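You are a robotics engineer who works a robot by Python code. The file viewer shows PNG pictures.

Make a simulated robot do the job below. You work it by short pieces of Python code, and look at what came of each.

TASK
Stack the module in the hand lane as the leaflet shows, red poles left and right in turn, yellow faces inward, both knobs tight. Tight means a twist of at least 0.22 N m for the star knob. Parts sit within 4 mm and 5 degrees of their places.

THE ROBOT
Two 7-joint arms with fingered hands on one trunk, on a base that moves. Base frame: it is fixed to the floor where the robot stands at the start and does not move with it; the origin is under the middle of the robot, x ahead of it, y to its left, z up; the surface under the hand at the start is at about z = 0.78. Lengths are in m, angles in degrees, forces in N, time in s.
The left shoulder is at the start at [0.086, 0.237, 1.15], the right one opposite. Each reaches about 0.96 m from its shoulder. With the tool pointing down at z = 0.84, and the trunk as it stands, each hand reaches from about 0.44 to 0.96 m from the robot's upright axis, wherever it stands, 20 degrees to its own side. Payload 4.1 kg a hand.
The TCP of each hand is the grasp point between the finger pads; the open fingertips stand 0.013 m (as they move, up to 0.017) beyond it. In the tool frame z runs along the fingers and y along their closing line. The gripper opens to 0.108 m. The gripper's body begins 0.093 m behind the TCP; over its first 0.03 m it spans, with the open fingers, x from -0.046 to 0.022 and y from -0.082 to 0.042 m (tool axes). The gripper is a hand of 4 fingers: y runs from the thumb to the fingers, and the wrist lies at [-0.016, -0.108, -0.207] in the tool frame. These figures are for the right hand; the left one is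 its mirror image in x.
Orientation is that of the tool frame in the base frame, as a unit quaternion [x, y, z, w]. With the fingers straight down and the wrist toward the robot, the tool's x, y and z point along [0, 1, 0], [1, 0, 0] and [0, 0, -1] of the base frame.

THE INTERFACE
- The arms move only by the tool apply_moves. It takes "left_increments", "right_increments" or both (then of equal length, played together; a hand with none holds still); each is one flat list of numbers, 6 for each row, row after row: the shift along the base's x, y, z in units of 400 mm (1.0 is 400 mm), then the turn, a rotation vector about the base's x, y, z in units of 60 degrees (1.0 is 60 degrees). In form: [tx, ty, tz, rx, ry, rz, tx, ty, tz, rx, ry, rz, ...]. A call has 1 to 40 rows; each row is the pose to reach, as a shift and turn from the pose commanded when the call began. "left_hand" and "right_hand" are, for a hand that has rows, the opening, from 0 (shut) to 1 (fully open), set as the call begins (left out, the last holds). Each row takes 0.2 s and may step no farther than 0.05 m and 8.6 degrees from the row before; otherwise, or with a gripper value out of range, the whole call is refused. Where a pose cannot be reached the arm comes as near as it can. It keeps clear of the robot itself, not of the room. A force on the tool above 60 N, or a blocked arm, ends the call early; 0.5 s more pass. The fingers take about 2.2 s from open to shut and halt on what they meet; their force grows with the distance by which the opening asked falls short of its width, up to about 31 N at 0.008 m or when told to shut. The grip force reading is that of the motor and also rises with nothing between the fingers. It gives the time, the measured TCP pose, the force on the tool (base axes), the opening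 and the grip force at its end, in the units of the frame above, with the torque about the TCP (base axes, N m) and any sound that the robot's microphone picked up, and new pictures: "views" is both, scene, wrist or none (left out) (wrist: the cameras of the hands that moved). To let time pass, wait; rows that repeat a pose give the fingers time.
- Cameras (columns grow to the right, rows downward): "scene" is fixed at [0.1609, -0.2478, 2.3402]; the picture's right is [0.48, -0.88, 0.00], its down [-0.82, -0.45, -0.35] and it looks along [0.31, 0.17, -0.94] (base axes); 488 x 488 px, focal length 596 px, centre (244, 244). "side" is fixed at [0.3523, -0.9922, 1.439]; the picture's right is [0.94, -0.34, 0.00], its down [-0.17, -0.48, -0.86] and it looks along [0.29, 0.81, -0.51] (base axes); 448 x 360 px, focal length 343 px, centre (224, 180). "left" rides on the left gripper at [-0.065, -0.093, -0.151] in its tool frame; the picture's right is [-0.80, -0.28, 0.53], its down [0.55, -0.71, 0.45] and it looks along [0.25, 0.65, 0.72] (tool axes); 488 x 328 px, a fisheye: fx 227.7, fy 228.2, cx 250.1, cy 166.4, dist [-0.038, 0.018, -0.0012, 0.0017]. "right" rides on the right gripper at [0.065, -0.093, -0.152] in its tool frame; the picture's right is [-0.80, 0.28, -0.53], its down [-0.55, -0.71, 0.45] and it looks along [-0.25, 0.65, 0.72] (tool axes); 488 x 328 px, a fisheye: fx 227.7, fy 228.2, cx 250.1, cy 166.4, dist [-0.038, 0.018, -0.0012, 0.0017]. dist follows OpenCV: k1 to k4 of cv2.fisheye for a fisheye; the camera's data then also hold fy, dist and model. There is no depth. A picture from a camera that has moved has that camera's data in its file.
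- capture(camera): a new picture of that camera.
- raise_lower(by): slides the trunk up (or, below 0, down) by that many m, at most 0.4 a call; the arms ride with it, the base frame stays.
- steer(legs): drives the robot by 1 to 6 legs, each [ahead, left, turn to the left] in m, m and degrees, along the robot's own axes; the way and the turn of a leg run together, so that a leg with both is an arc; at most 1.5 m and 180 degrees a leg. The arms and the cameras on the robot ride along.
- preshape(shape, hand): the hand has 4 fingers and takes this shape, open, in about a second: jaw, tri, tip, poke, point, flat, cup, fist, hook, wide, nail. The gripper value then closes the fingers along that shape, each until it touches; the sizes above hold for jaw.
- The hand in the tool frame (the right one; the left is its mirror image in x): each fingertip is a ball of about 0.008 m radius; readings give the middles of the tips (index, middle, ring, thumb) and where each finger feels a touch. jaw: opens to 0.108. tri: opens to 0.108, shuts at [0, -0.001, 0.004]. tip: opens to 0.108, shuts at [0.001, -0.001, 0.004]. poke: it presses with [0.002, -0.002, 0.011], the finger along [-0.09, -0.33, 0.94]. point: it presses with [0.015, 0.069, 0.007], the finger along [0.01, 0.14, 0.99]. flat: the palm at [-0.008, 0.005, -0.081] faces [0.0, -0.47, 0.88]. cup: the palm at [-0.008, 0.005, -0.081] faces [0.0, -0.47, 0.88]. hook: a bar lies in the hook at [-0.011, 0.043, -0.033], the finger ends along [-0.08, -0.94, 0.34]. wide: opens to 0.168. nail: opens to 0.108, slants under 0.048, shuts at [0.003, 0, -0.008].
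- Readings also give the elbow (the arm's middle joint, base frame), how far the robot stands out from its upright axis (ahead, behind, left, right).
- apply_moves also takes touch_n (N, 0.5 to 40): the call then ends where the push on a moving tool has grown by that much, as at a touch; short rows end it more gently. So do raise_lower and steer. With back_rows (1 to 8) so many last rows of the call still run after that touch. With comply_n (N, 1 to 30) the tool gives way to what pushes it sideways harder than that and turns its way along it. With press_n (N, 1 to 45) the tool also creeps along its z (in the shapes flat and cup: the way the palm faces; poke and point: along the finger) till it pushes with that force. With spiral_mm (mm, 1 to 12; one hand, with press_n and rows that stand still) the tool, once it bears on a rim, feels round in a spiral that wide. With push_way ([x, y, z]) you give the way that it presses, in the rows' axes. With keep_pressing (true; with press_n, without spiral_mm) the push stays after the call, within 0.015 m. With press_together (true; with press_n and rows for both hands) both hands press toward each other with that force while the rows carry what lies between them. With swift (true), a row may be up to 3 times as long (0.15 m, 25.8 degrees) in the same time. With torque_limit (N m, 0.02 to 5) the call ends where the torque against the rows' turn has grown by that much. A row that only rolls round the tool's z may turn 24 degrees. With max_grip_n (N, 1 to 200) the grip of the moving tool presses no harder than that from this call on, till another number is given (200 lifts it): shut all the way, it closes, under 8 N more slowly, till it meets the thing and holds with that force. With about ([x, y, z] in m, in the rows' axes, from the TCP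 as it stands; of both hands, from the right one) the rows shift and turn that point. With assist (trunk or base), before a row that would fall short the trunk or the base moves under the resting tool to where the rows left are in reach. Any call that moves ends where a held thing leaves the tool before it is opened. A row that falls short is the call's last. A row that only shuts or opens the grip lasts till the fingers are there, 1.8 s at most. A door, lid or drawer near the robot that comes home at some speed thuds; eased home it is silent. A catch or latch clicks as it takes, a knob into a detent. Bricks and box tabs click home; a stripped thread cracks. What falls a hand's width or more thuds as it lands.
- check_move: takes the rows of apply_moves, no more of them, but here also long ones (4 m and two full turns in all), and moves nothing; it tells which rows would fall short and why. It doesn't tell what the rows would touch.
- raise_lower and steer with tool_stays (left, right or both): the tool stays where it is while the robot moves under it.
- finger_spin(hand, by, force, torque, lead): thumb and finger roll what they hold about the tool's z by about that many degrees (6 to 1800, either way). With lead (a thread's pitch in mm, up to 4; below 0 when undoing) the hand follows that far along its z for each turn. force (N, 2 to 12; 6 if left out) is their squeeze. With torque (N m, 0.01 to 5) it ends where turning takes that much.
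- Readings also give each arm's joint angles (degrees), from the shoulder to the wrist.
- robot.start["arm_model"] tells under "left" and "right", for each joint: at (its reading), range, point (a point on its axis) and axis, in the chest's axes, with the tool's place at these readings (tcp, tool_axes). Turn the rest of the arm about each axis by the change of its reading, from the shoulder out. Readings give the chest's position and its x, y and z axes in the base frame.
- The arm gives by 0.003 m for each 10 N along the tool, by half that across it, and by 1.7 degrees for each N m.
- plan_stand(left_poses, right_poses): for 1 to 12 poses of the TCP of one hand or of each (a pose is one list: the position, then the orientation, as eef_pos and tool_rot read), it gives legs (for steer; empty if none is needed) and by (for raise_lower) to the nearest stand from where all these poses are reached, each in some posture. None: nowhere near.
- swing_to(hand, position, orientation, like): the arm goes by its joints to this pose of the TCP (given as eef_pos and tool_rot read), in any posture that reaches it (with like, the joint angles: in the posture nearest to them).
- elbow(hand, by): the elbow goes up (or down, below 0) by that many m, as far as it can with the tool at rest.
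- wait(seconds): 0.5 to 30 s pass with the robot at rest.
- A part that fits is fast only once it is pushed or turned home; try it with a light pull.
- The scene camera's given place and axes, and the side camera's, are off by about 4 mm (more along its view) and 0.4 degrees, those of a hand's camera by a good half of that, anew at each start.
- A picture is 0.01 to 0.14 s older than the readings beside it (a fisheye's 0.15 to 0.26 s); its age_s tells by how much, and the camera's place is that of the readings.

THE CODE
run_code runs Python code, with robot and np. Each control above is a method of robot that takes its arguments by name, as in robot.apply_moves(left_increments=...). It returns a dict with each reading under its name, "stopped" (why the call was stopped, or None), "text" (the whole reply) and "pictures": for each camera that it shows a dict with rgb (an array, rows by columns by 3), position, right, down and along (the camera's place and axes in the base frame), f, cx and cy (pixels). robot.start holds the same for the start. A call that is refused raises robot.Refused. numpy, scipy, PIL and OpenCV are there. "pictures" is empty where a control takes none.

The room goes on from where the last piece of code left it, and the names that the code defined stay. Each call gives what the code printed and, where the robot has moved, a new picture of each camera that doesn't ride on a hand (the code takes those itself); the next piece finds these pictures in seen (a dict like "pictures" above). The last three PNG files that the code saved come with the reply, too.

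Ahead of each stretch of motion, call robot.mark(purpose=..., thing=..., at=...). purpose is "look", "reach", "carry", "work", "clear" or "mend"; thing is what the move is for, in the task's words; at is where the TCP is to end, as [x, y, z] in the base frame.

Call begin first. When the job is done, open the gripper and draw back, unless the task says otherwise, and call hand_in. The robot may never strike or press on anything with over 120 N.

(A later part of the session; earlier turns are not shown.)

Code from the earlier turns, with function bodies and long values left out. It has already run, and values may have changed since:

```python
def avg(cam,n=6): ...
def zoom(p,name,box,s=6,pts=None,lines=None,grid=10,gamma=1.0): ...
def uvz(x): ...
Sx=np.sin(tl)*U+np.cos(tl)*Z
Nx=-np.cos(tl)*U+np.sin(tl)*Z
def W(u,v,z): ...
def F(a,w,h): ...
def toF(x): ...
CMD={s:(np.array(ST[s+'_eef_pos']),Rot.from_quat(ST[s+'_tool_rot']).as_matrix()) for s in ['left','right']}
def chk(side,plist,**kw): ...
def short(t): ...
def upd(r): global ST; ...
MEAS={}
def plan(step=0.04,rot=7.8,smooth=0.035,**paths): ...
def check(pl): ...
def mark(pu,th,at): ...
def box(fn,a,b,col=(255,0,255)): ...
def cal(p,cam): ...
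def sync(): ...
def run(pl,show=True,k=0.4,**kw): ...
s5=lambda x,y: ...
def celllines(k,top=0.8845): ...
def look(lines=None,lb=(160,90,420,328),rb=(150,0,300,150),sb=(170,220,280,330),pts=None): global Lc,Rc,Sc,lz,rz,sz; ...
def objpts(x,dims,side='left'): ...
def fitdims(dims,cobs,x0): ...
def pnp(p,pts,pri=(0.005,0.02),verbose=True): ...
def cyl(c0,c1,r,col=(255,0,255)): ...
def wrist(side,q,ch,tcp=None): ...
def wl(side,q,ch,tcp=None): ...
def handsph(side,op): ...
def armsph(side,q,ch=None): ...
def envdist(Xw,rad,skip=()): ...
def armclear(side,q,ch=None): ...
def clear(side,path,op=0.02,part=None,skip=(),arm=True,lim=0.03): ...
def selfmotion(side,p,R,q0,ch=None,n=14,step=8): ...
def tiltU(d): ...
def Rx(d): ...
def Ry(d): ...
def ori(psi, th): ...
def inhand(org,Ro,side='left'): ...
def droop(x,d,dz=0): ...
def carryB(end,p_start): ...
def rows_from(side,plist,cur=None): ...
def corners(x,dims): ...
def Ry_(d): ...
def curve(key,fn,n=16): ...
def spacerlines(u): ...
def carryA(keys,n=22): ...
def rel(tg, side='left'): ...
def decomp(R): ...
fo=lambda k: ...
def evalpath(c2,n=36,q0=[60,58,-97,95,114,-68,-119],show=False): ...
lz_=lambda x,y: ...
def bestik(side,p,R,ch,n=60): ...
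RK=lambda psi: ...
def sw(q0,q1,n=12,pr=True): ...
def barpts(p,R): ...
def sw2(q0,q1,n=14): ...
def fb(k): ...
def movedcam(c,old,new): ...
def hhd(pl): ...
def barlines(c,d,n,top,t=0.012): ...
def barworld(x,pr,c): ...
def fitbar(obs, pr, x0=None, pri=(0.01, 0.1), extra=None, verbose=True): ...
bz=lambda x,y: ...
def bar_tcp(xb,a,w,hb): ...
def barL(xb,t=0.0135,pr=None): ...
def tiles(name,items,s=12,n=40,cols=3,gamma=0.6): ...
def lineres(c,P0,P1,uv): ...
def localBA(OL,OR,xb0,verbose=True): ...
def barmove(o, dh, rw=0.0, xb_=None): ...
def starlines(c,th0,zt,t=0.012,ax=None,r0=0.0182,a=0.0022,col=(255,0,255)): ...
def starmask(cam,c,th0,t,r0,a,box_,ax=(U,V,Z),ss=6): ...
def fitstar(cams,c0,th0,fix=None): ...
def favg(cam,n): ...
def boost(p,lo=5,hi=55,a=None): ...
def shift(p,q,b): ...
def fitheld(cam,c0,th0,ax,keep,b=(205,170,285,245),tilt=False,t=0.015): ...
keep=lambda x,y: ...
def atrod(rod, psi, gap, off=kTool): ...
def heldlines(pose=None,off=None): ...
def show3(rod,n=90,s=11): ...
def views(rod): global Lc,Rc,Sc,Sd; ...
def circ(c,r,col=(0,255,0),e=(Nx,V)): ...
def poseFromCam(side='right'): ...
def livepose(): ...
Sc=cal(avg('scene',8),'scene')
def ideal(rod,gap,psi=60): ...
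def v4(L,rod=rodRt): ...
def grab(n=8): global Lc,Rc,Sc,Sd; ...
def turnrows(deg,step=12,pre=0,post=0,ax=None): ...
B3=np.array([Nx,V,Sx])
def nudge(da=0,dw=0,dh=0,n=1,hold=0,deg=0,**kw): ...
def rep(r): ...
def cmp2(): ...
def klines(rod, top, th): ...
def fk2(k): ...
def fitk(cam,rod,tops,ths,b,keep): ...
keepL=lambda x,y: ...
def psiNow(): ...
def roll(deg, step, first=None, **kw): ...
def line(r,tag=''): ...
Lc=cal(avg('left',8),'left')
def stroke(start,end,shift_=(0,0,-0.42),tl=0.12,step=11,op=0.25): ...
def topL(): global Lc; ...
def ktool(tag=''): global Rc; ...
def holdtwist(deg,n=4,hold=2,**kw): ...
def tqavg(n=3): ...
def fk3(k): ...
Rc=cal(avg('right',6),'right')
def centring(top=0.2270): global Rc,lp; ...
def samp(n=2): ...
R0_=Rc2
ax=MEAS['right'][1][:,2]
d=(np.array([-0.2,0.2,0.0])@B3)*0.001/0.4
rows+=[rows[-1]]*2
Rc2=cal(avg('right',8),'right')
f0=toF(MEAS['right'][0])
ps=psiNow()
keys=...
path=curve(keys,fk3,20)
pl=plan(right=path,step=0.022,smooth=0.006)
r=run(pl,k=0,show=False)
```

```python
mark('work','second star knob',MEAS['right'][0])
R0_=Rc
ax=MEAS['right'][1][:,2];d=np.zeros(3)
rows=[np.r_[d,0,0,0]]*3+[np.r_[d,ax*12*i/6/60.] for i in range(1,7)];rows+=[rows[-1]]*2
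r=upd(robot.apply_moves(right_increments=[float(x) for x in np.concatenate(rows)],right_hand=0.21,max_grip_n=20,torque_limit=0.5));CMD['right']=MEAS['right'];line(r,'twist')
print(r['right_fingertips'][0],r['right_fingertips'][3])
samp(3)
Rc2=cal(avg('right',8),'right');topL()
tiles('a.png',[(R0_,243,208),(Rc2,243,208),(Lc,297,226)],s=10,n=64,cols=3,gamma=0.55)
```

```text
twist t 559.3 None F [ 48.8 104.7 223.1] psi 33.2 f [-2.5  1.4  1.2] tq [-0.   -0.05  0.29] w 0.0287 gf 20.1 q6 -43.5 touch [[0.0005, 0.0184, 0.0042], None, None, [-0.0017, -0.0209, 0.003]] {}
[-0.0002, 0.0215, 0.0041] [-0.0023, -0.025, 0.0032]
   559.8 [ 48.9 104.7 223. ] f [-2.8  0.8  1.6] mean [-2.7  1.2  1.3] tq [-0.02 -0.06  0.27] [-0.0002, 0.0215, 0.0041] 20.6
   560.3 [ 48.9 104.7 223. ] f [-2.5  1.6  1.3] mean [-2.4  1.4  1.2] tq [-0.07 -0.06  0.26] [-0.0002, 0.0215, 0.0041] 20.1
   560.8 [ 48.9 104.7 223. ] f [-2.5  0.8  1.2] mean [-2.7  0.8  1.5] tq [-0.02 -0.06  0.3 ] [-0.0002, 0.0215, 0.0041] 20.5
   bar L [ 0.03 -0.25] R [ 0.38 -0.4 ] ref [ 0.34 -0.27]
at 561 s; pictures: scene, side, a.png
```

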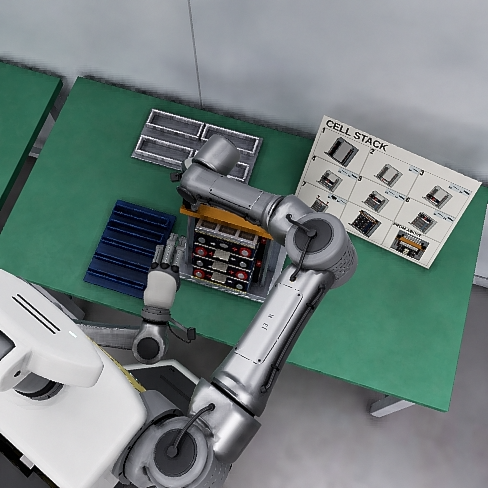

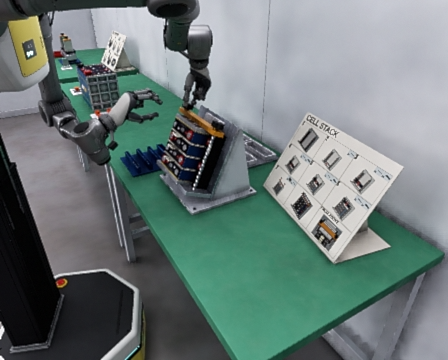

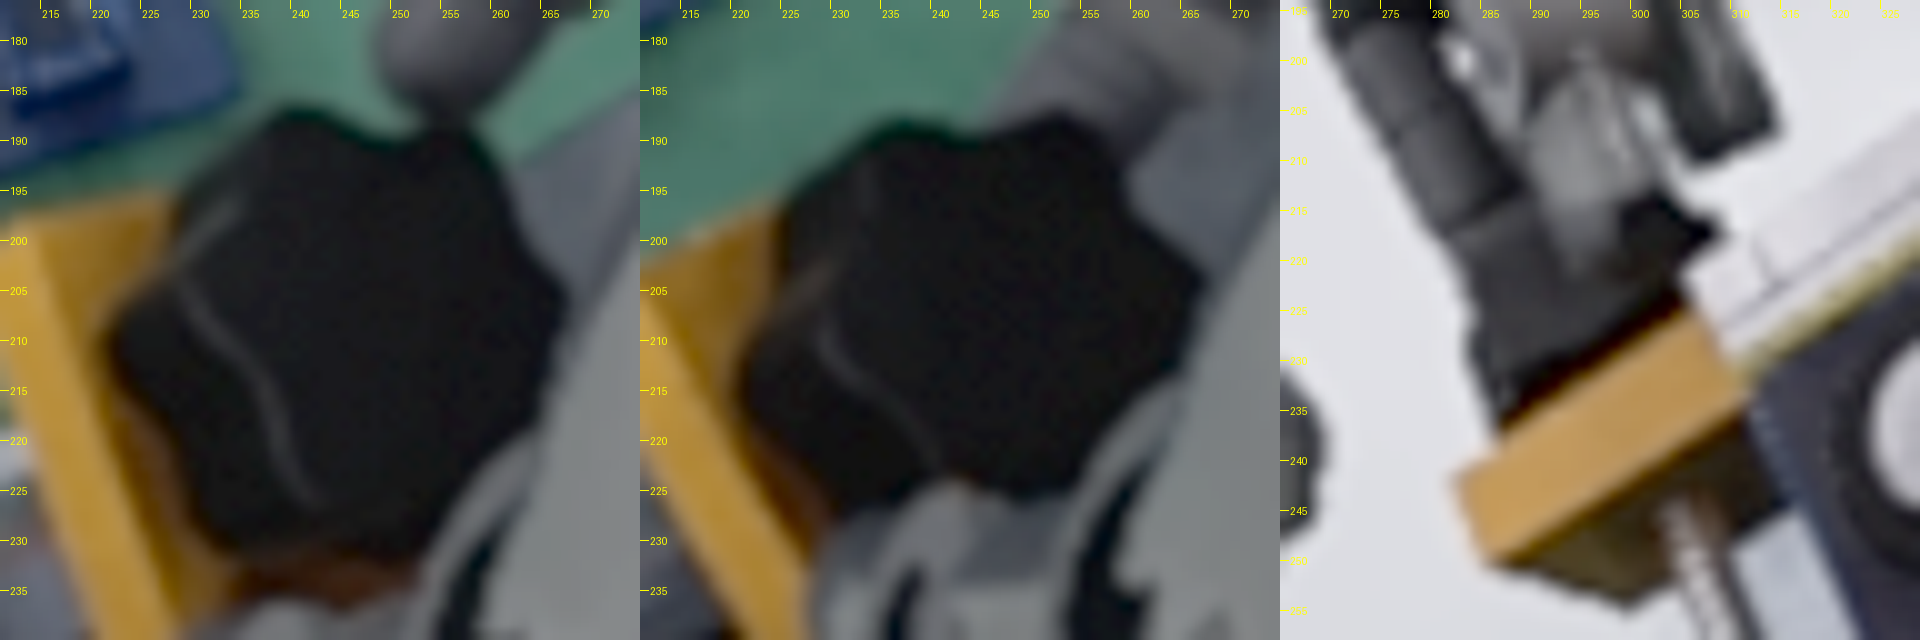

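```python
R0_=Rc2
r=holdtwist(6,n=4,hold=2,torque_limit=0.25);line(r,'twist')
samp(2)
Rc2=cal(avg('right',8),'right');topL()
tiles('a.png',[(R0_,243,208),(Rc2,243,208),(Lc,297,226)],s=10,n=64,cols=3,gamma=0.55)
```

```text
twist t 562.5 None F [ 50.  105.7 221.4] psi 27.3 f [-3.8  2.   1.7] tq [-0.05 -0.02  0.32] w 0.0284 gf 20.4 q6 -43.9 touch [[-0.0006, 0.0182, 0.0041], None, None, [-0.0021, -0.019, 0.0029]] {}
   563.0 [ 50.  105.7 221.4] f [-3.5  2.5  1.2] mean [-4.1  1.9  1.7] tq [-0.02 -0.05  0.33] [-0.0002, 0.0215, 0.0041] 19.9
   563.5 [ 49.9 105.7 221.4] f [-4.4  2.7  1.2] mean [-4.3  1.8  1.8] tq [ 0.01 -0.02  0.32] [-0.0002, 0.0215, 0.0041] 19.7
   bar L [-0.08 -0.32] R [ 0.59 -0.71] ref [ 0.31 -0.26]
at 564 s; pictures: scene, side, a.png
```

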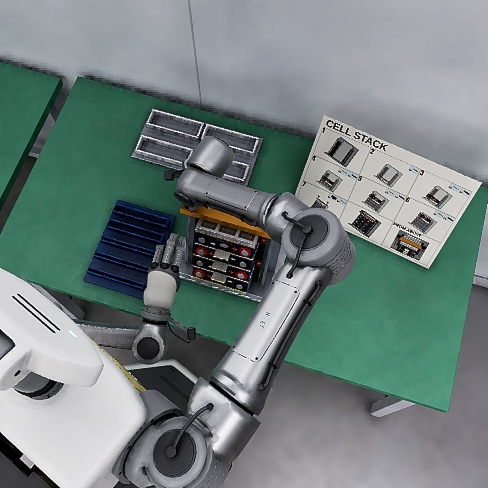

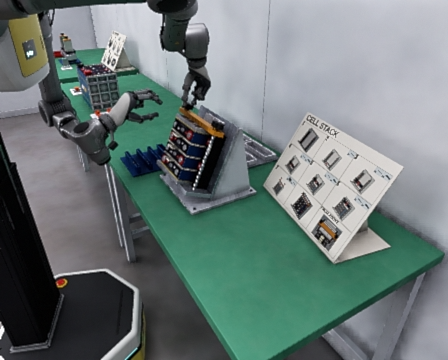

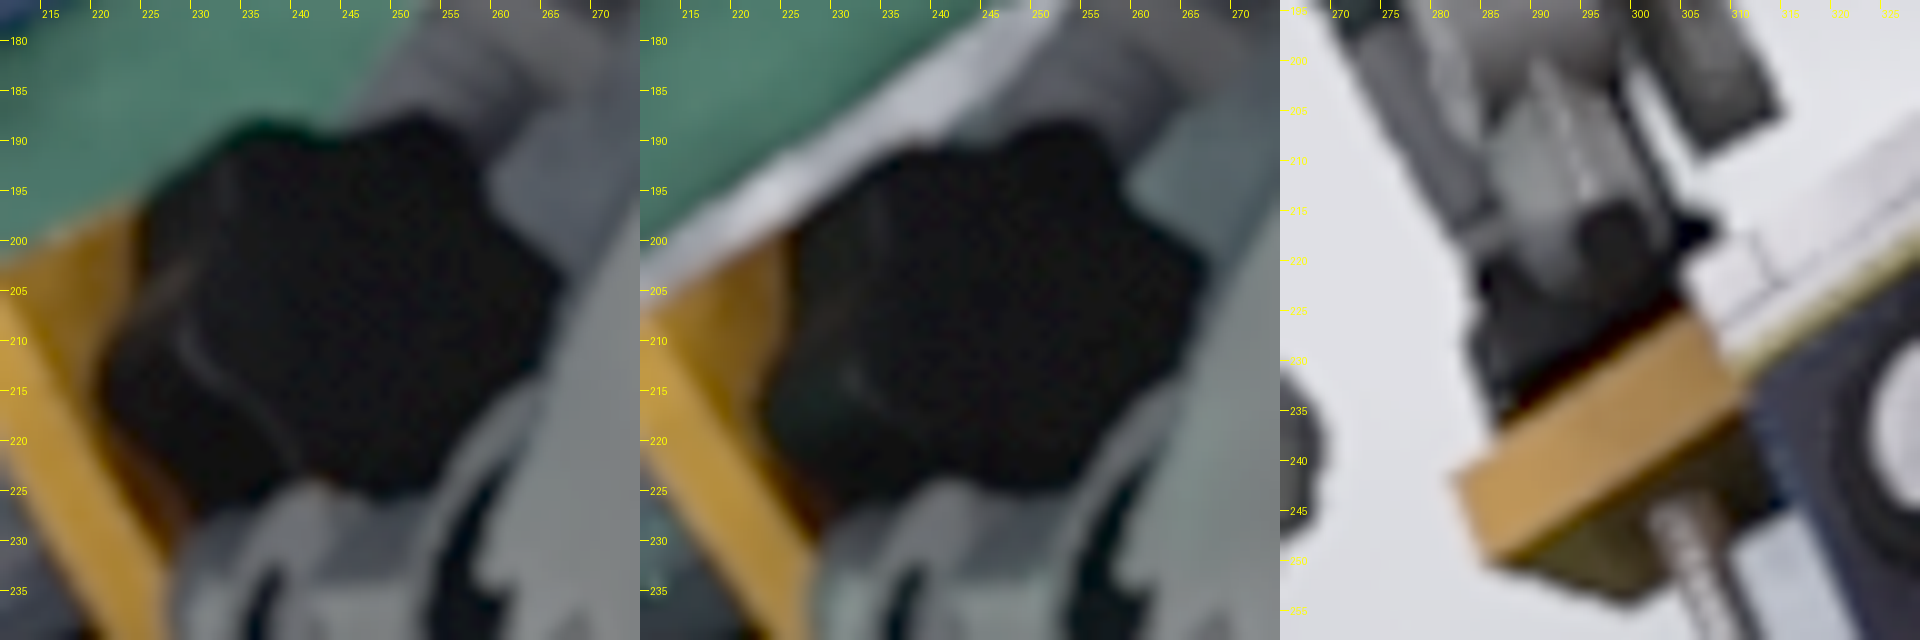

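```python
sync()
f0=toF(MEAS['right'][0]);ps=psiNow()
up=(F(f0[0]+0.003,f0[1],0.272),MEAS['right'][1]);s1=uvz(up[0])
keys=[list(s1)+[ps,24.7,0],[s1[0]-0.02,s1[1]-0.06,s1[2]+0.04,ps-5,21,0],[0.57,-0.2,1.16,8,15,0],[0.51,-0.33,1.14,0,10,0]]
pathR=curve(keys,fk2,12)
print(clear('right',[up]+pathR,0.1,lim=0.05))
pl_,Rl_=MEAS['left']
for du,dv,dz in ((-0.06,0.07,0.0),(-0.05,0.10,0.02),(-0.08,0.05,0.0)):
    pathL=[(pl_+W(du,dv,dz),Rl_)]
    print((du,dv,dz),short(chk('left',pathL)),clear('left',pathL,0.108,lim=0.05))
print(short(chk('right',[up]+pathR)))
```

```text
{'hand-back': (-5.2, 0.0), 'hand-white': (41.5, 0.0), 'hand-gL': (33.5, 0.0), 'hand-rodL': (44.3, 0.0), 'hand-stack': (19.0, 0.0), 'hand-gusL2': (28.3, 0.0), 'hand-gusL3': (-1.5, 0.01), 'hand-barS': (25.8, 0.0), 'hand-knobL': (21.4, 0.02), 'q_end': [92.0, 75.0, -108.0, 136.0, 52.0, -50.0, 75.0], 'minmargin': 8}
(-0.06, 0.07, 0.0) every row is in reach {'hand-stack': (47.0, 0.0), 'q_end': [-15.0, 23.0, -61.0, 110.0, -113.0, -89.0, 95.0], 'minmargin': 26}
(-0.05, 0.1, 0.02) every row is in reach {'hand-stack': (47.0, 0.0), 'q_end': [-16.0, 28.0, -59.0, 116.0, -111.0, -88.0, 94.0], 'minmargin': 27}
(-0.08, 0.05, 0.0) every row is in reach {'hand-stack': (47.0, 0.0), 'q_end': [-16.0, 20.0, -63.0, 108.0, -116.0, -90.0, 93.0], 'minmargin': 25}
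every row is in reach
at 564 s; pictures: scene, side
```

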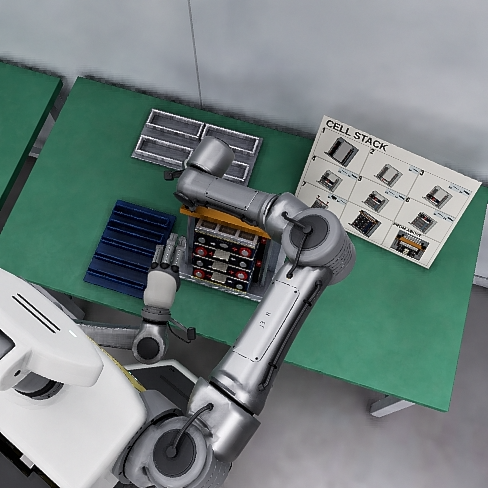

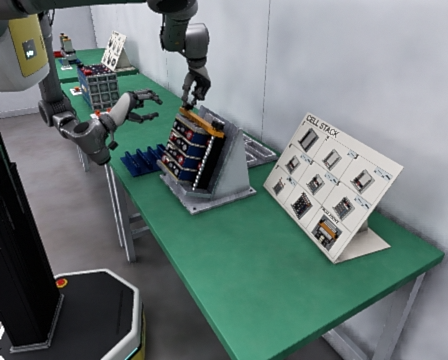

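```python
keys=[list(s1)+[ps,24.7,0],[s1[0]-0.015,s1[1]-0.06,s1[2]+0.035,ps-5,21,0],[0.60,-0.2,1.15,10,16,0],[0.56,-0.35,1.11,0,10,0]]
pathR=curve(keys,fk2,12)
mark('clear','second star knob',pathR[-1][0])
p,R=CMD['right']
r=run({'right':[(p,R),(p+Sx*0.008,R),(p+Sx*0.026+Nx*0.001,R),(up[0],R)]},right_hand=0.47,k=0,show=False);line(r,'up')
Lpre=cal(avg('left',12),'left');Rpre=cal(avg('right',8),'right')
print(clear('right',pathR,0.108,lim=0.05))
pl=plan(right=pathR,left=[(CMD['left'][0]+W(-0.06,0.07,0.0),CMD['left'][1])],step=0.04);print(len(pl['right']),check(pl))
if not r['stopped'] and toF(MEAS['right'][0])[2]>0.265:
    r=run(pl,right_hand=1.0,left_hand=1.0,k=0)
```

```text
up t 566.2 None F [ 53.3 106.5 275.4] psi 26.9 f [-0.2 -0.9  0.9] tq [ 0.01  0.03 -0.01] w 0.0516 gf 0.0 q6 -48.9 touch None {}
{'hand-back': (23.7, 0.0), 'hand-gusL3': (30.3, 0.0), 'hand-knobL': (42.6, 0.0), 'q_end': [88.0, 69.0, -106.0, 125.0, 54.0, -46.0, 70.0], 'minmargin': 19}
12 every row is in reach
t 569.7 stopped None base [0.0746, 0.0694, -9.9] chest [0.0793, 0.0692, 1.3863]
  right uvz [ 0.5609 -0.3501  1.1129] F [ 0.144  -0.2672  0.244 ] force [0.4, -0.7, -1.2] tq [-0.02, 0.01, -0.05] w 0.1036 gf 0.0 q [92.9, 69.2, -111.7, 125.4, 54.1, -43.7, 72.0]
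  left uvz [0.4577 0.0807 1.0666] F [0.2184 0.1636 0.1588] force [0.3, 0.0, -1.0] tq [0.02, -0.01, -0.03] w 0.1062 gf 0.2 q [-14.8, 23.3, -61.6, 110.5, -113.0, -89.6, 94.2]
  extra {"left joints allow a turn about the tool's z of": [90.0, -100.0], "right joints allow a turn about the tool's z of": [120.0, -20.0]}
  err right [0.9 0.1 2.9] [-0.2   0.08 -0.05]
  err left [-1.7 -0.2 -1.1] [ 0.11 -0.11 -0.15]
at 570 s; pictures: scene, side
```

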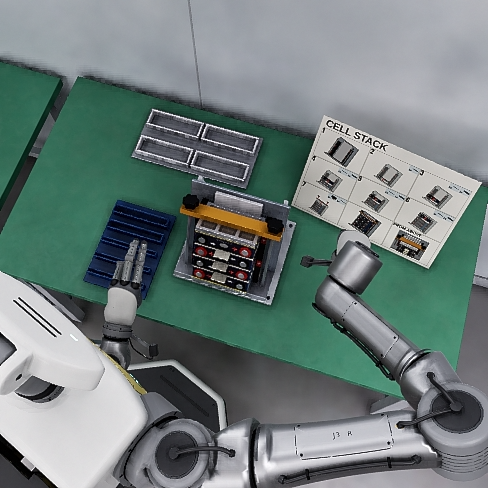

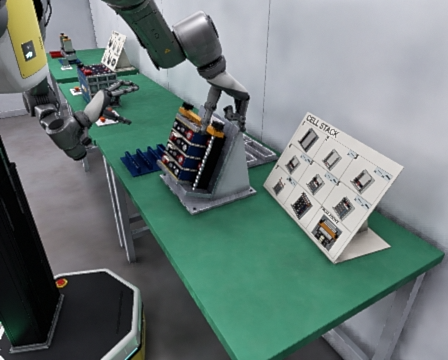

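```python
grab(10)
Ls=box(F,(0,-0.074,0),(0.101,0.074,0.192),(0,255,0))+box(F,(0.031,-0.126,0.192),(0.067,0.126,0.2055),(255,0,255))
zoom(Sc,'a.png',(165,170,305,310),8,gamma=0.75,lines=Ls)
zoom(Lpre,'b.png',(240,80,488,328),4.5,gamma=0.65,grid=20)
zoom(Rc,'c.png',(0,0,488,328),3,gamma=0.7,grid=50)
```

```text
at 570 s; pictures: a.png, b.png, c.png
```

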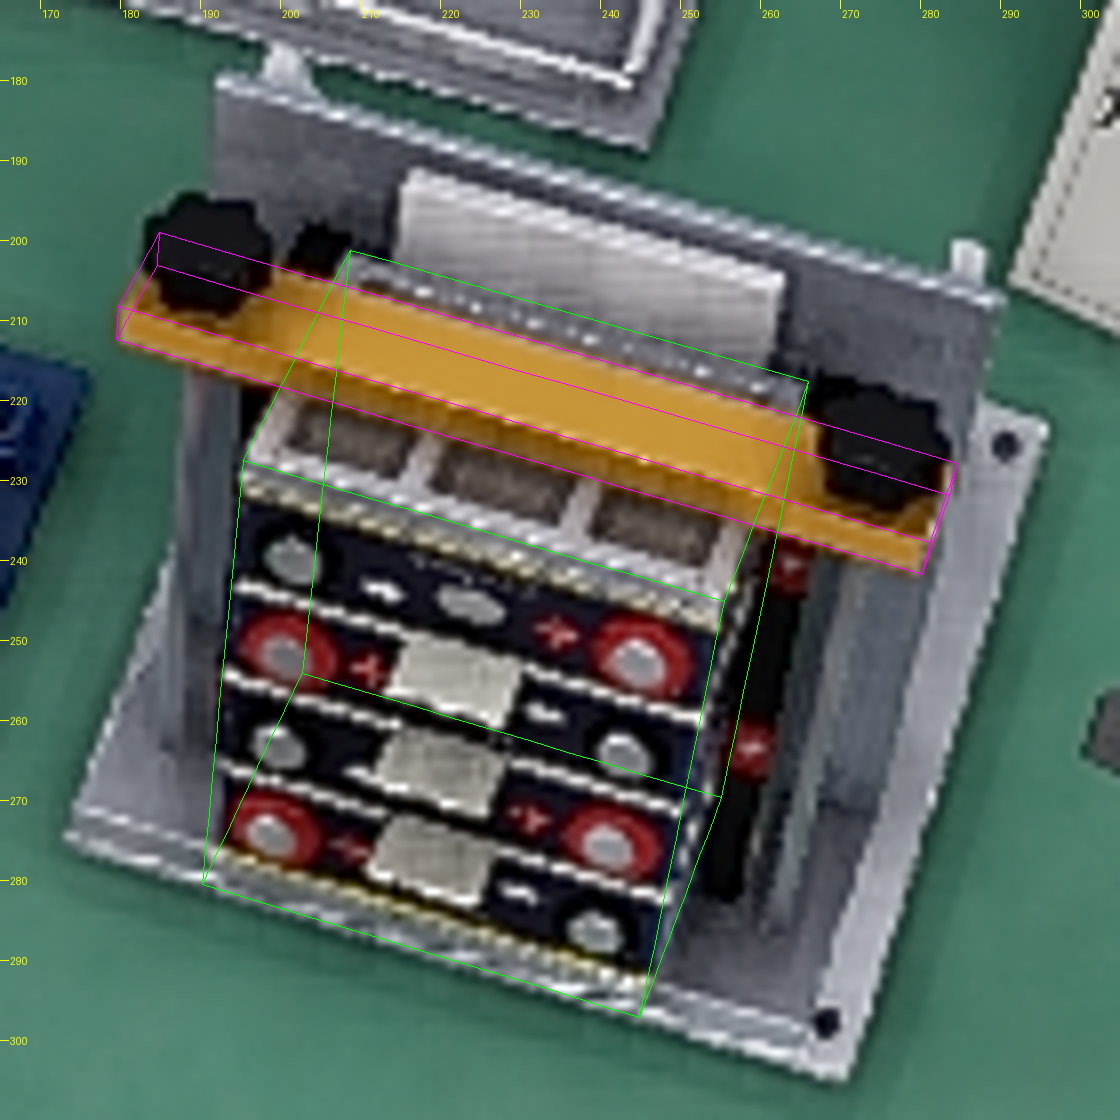

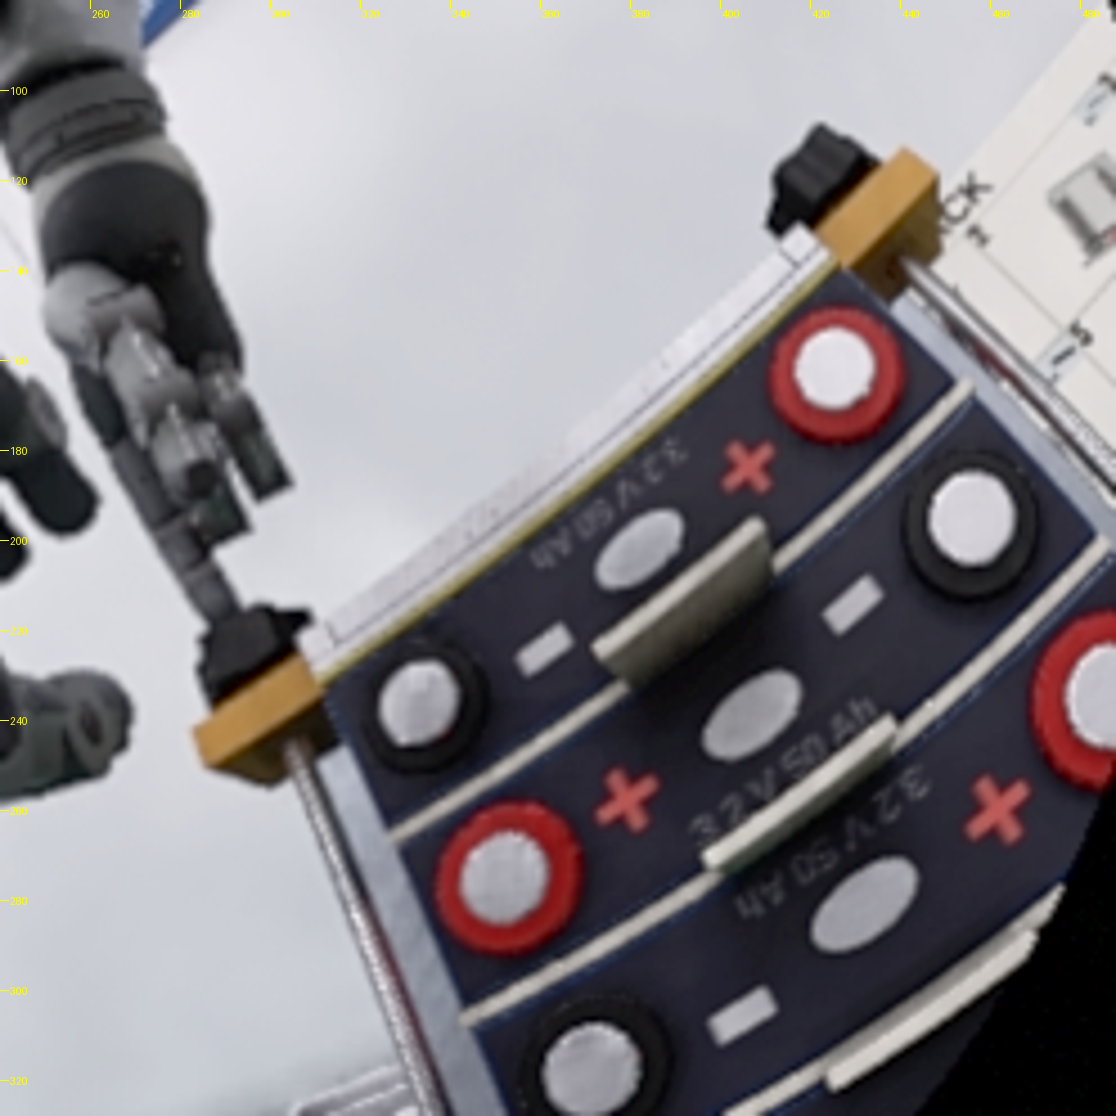

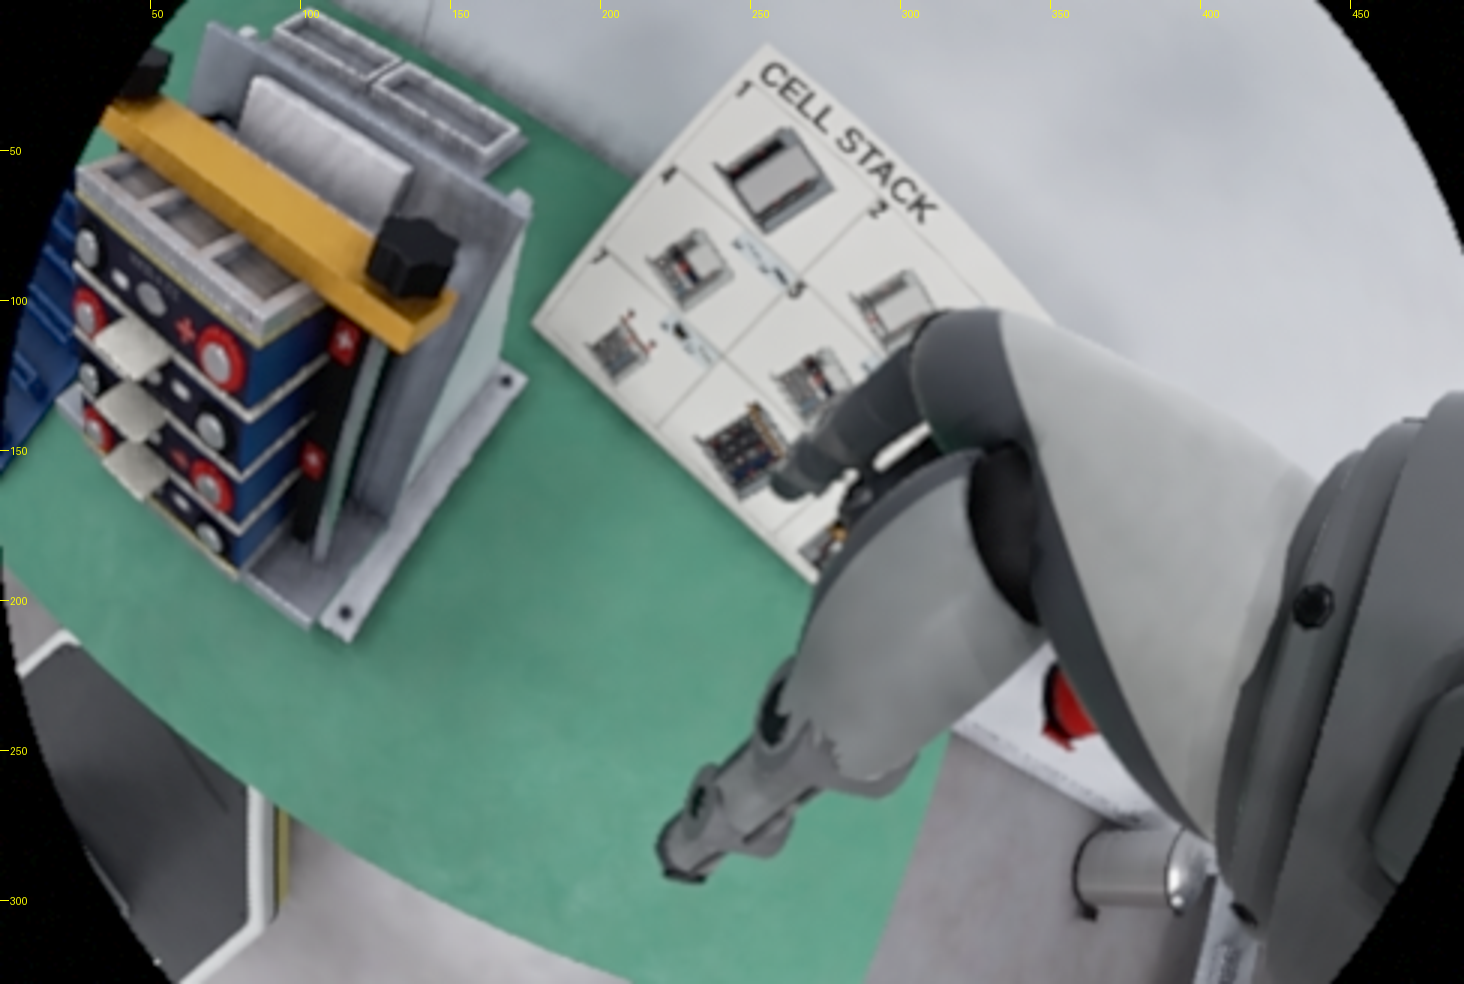

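Request:
hand_in()

```text
Handed in.
```

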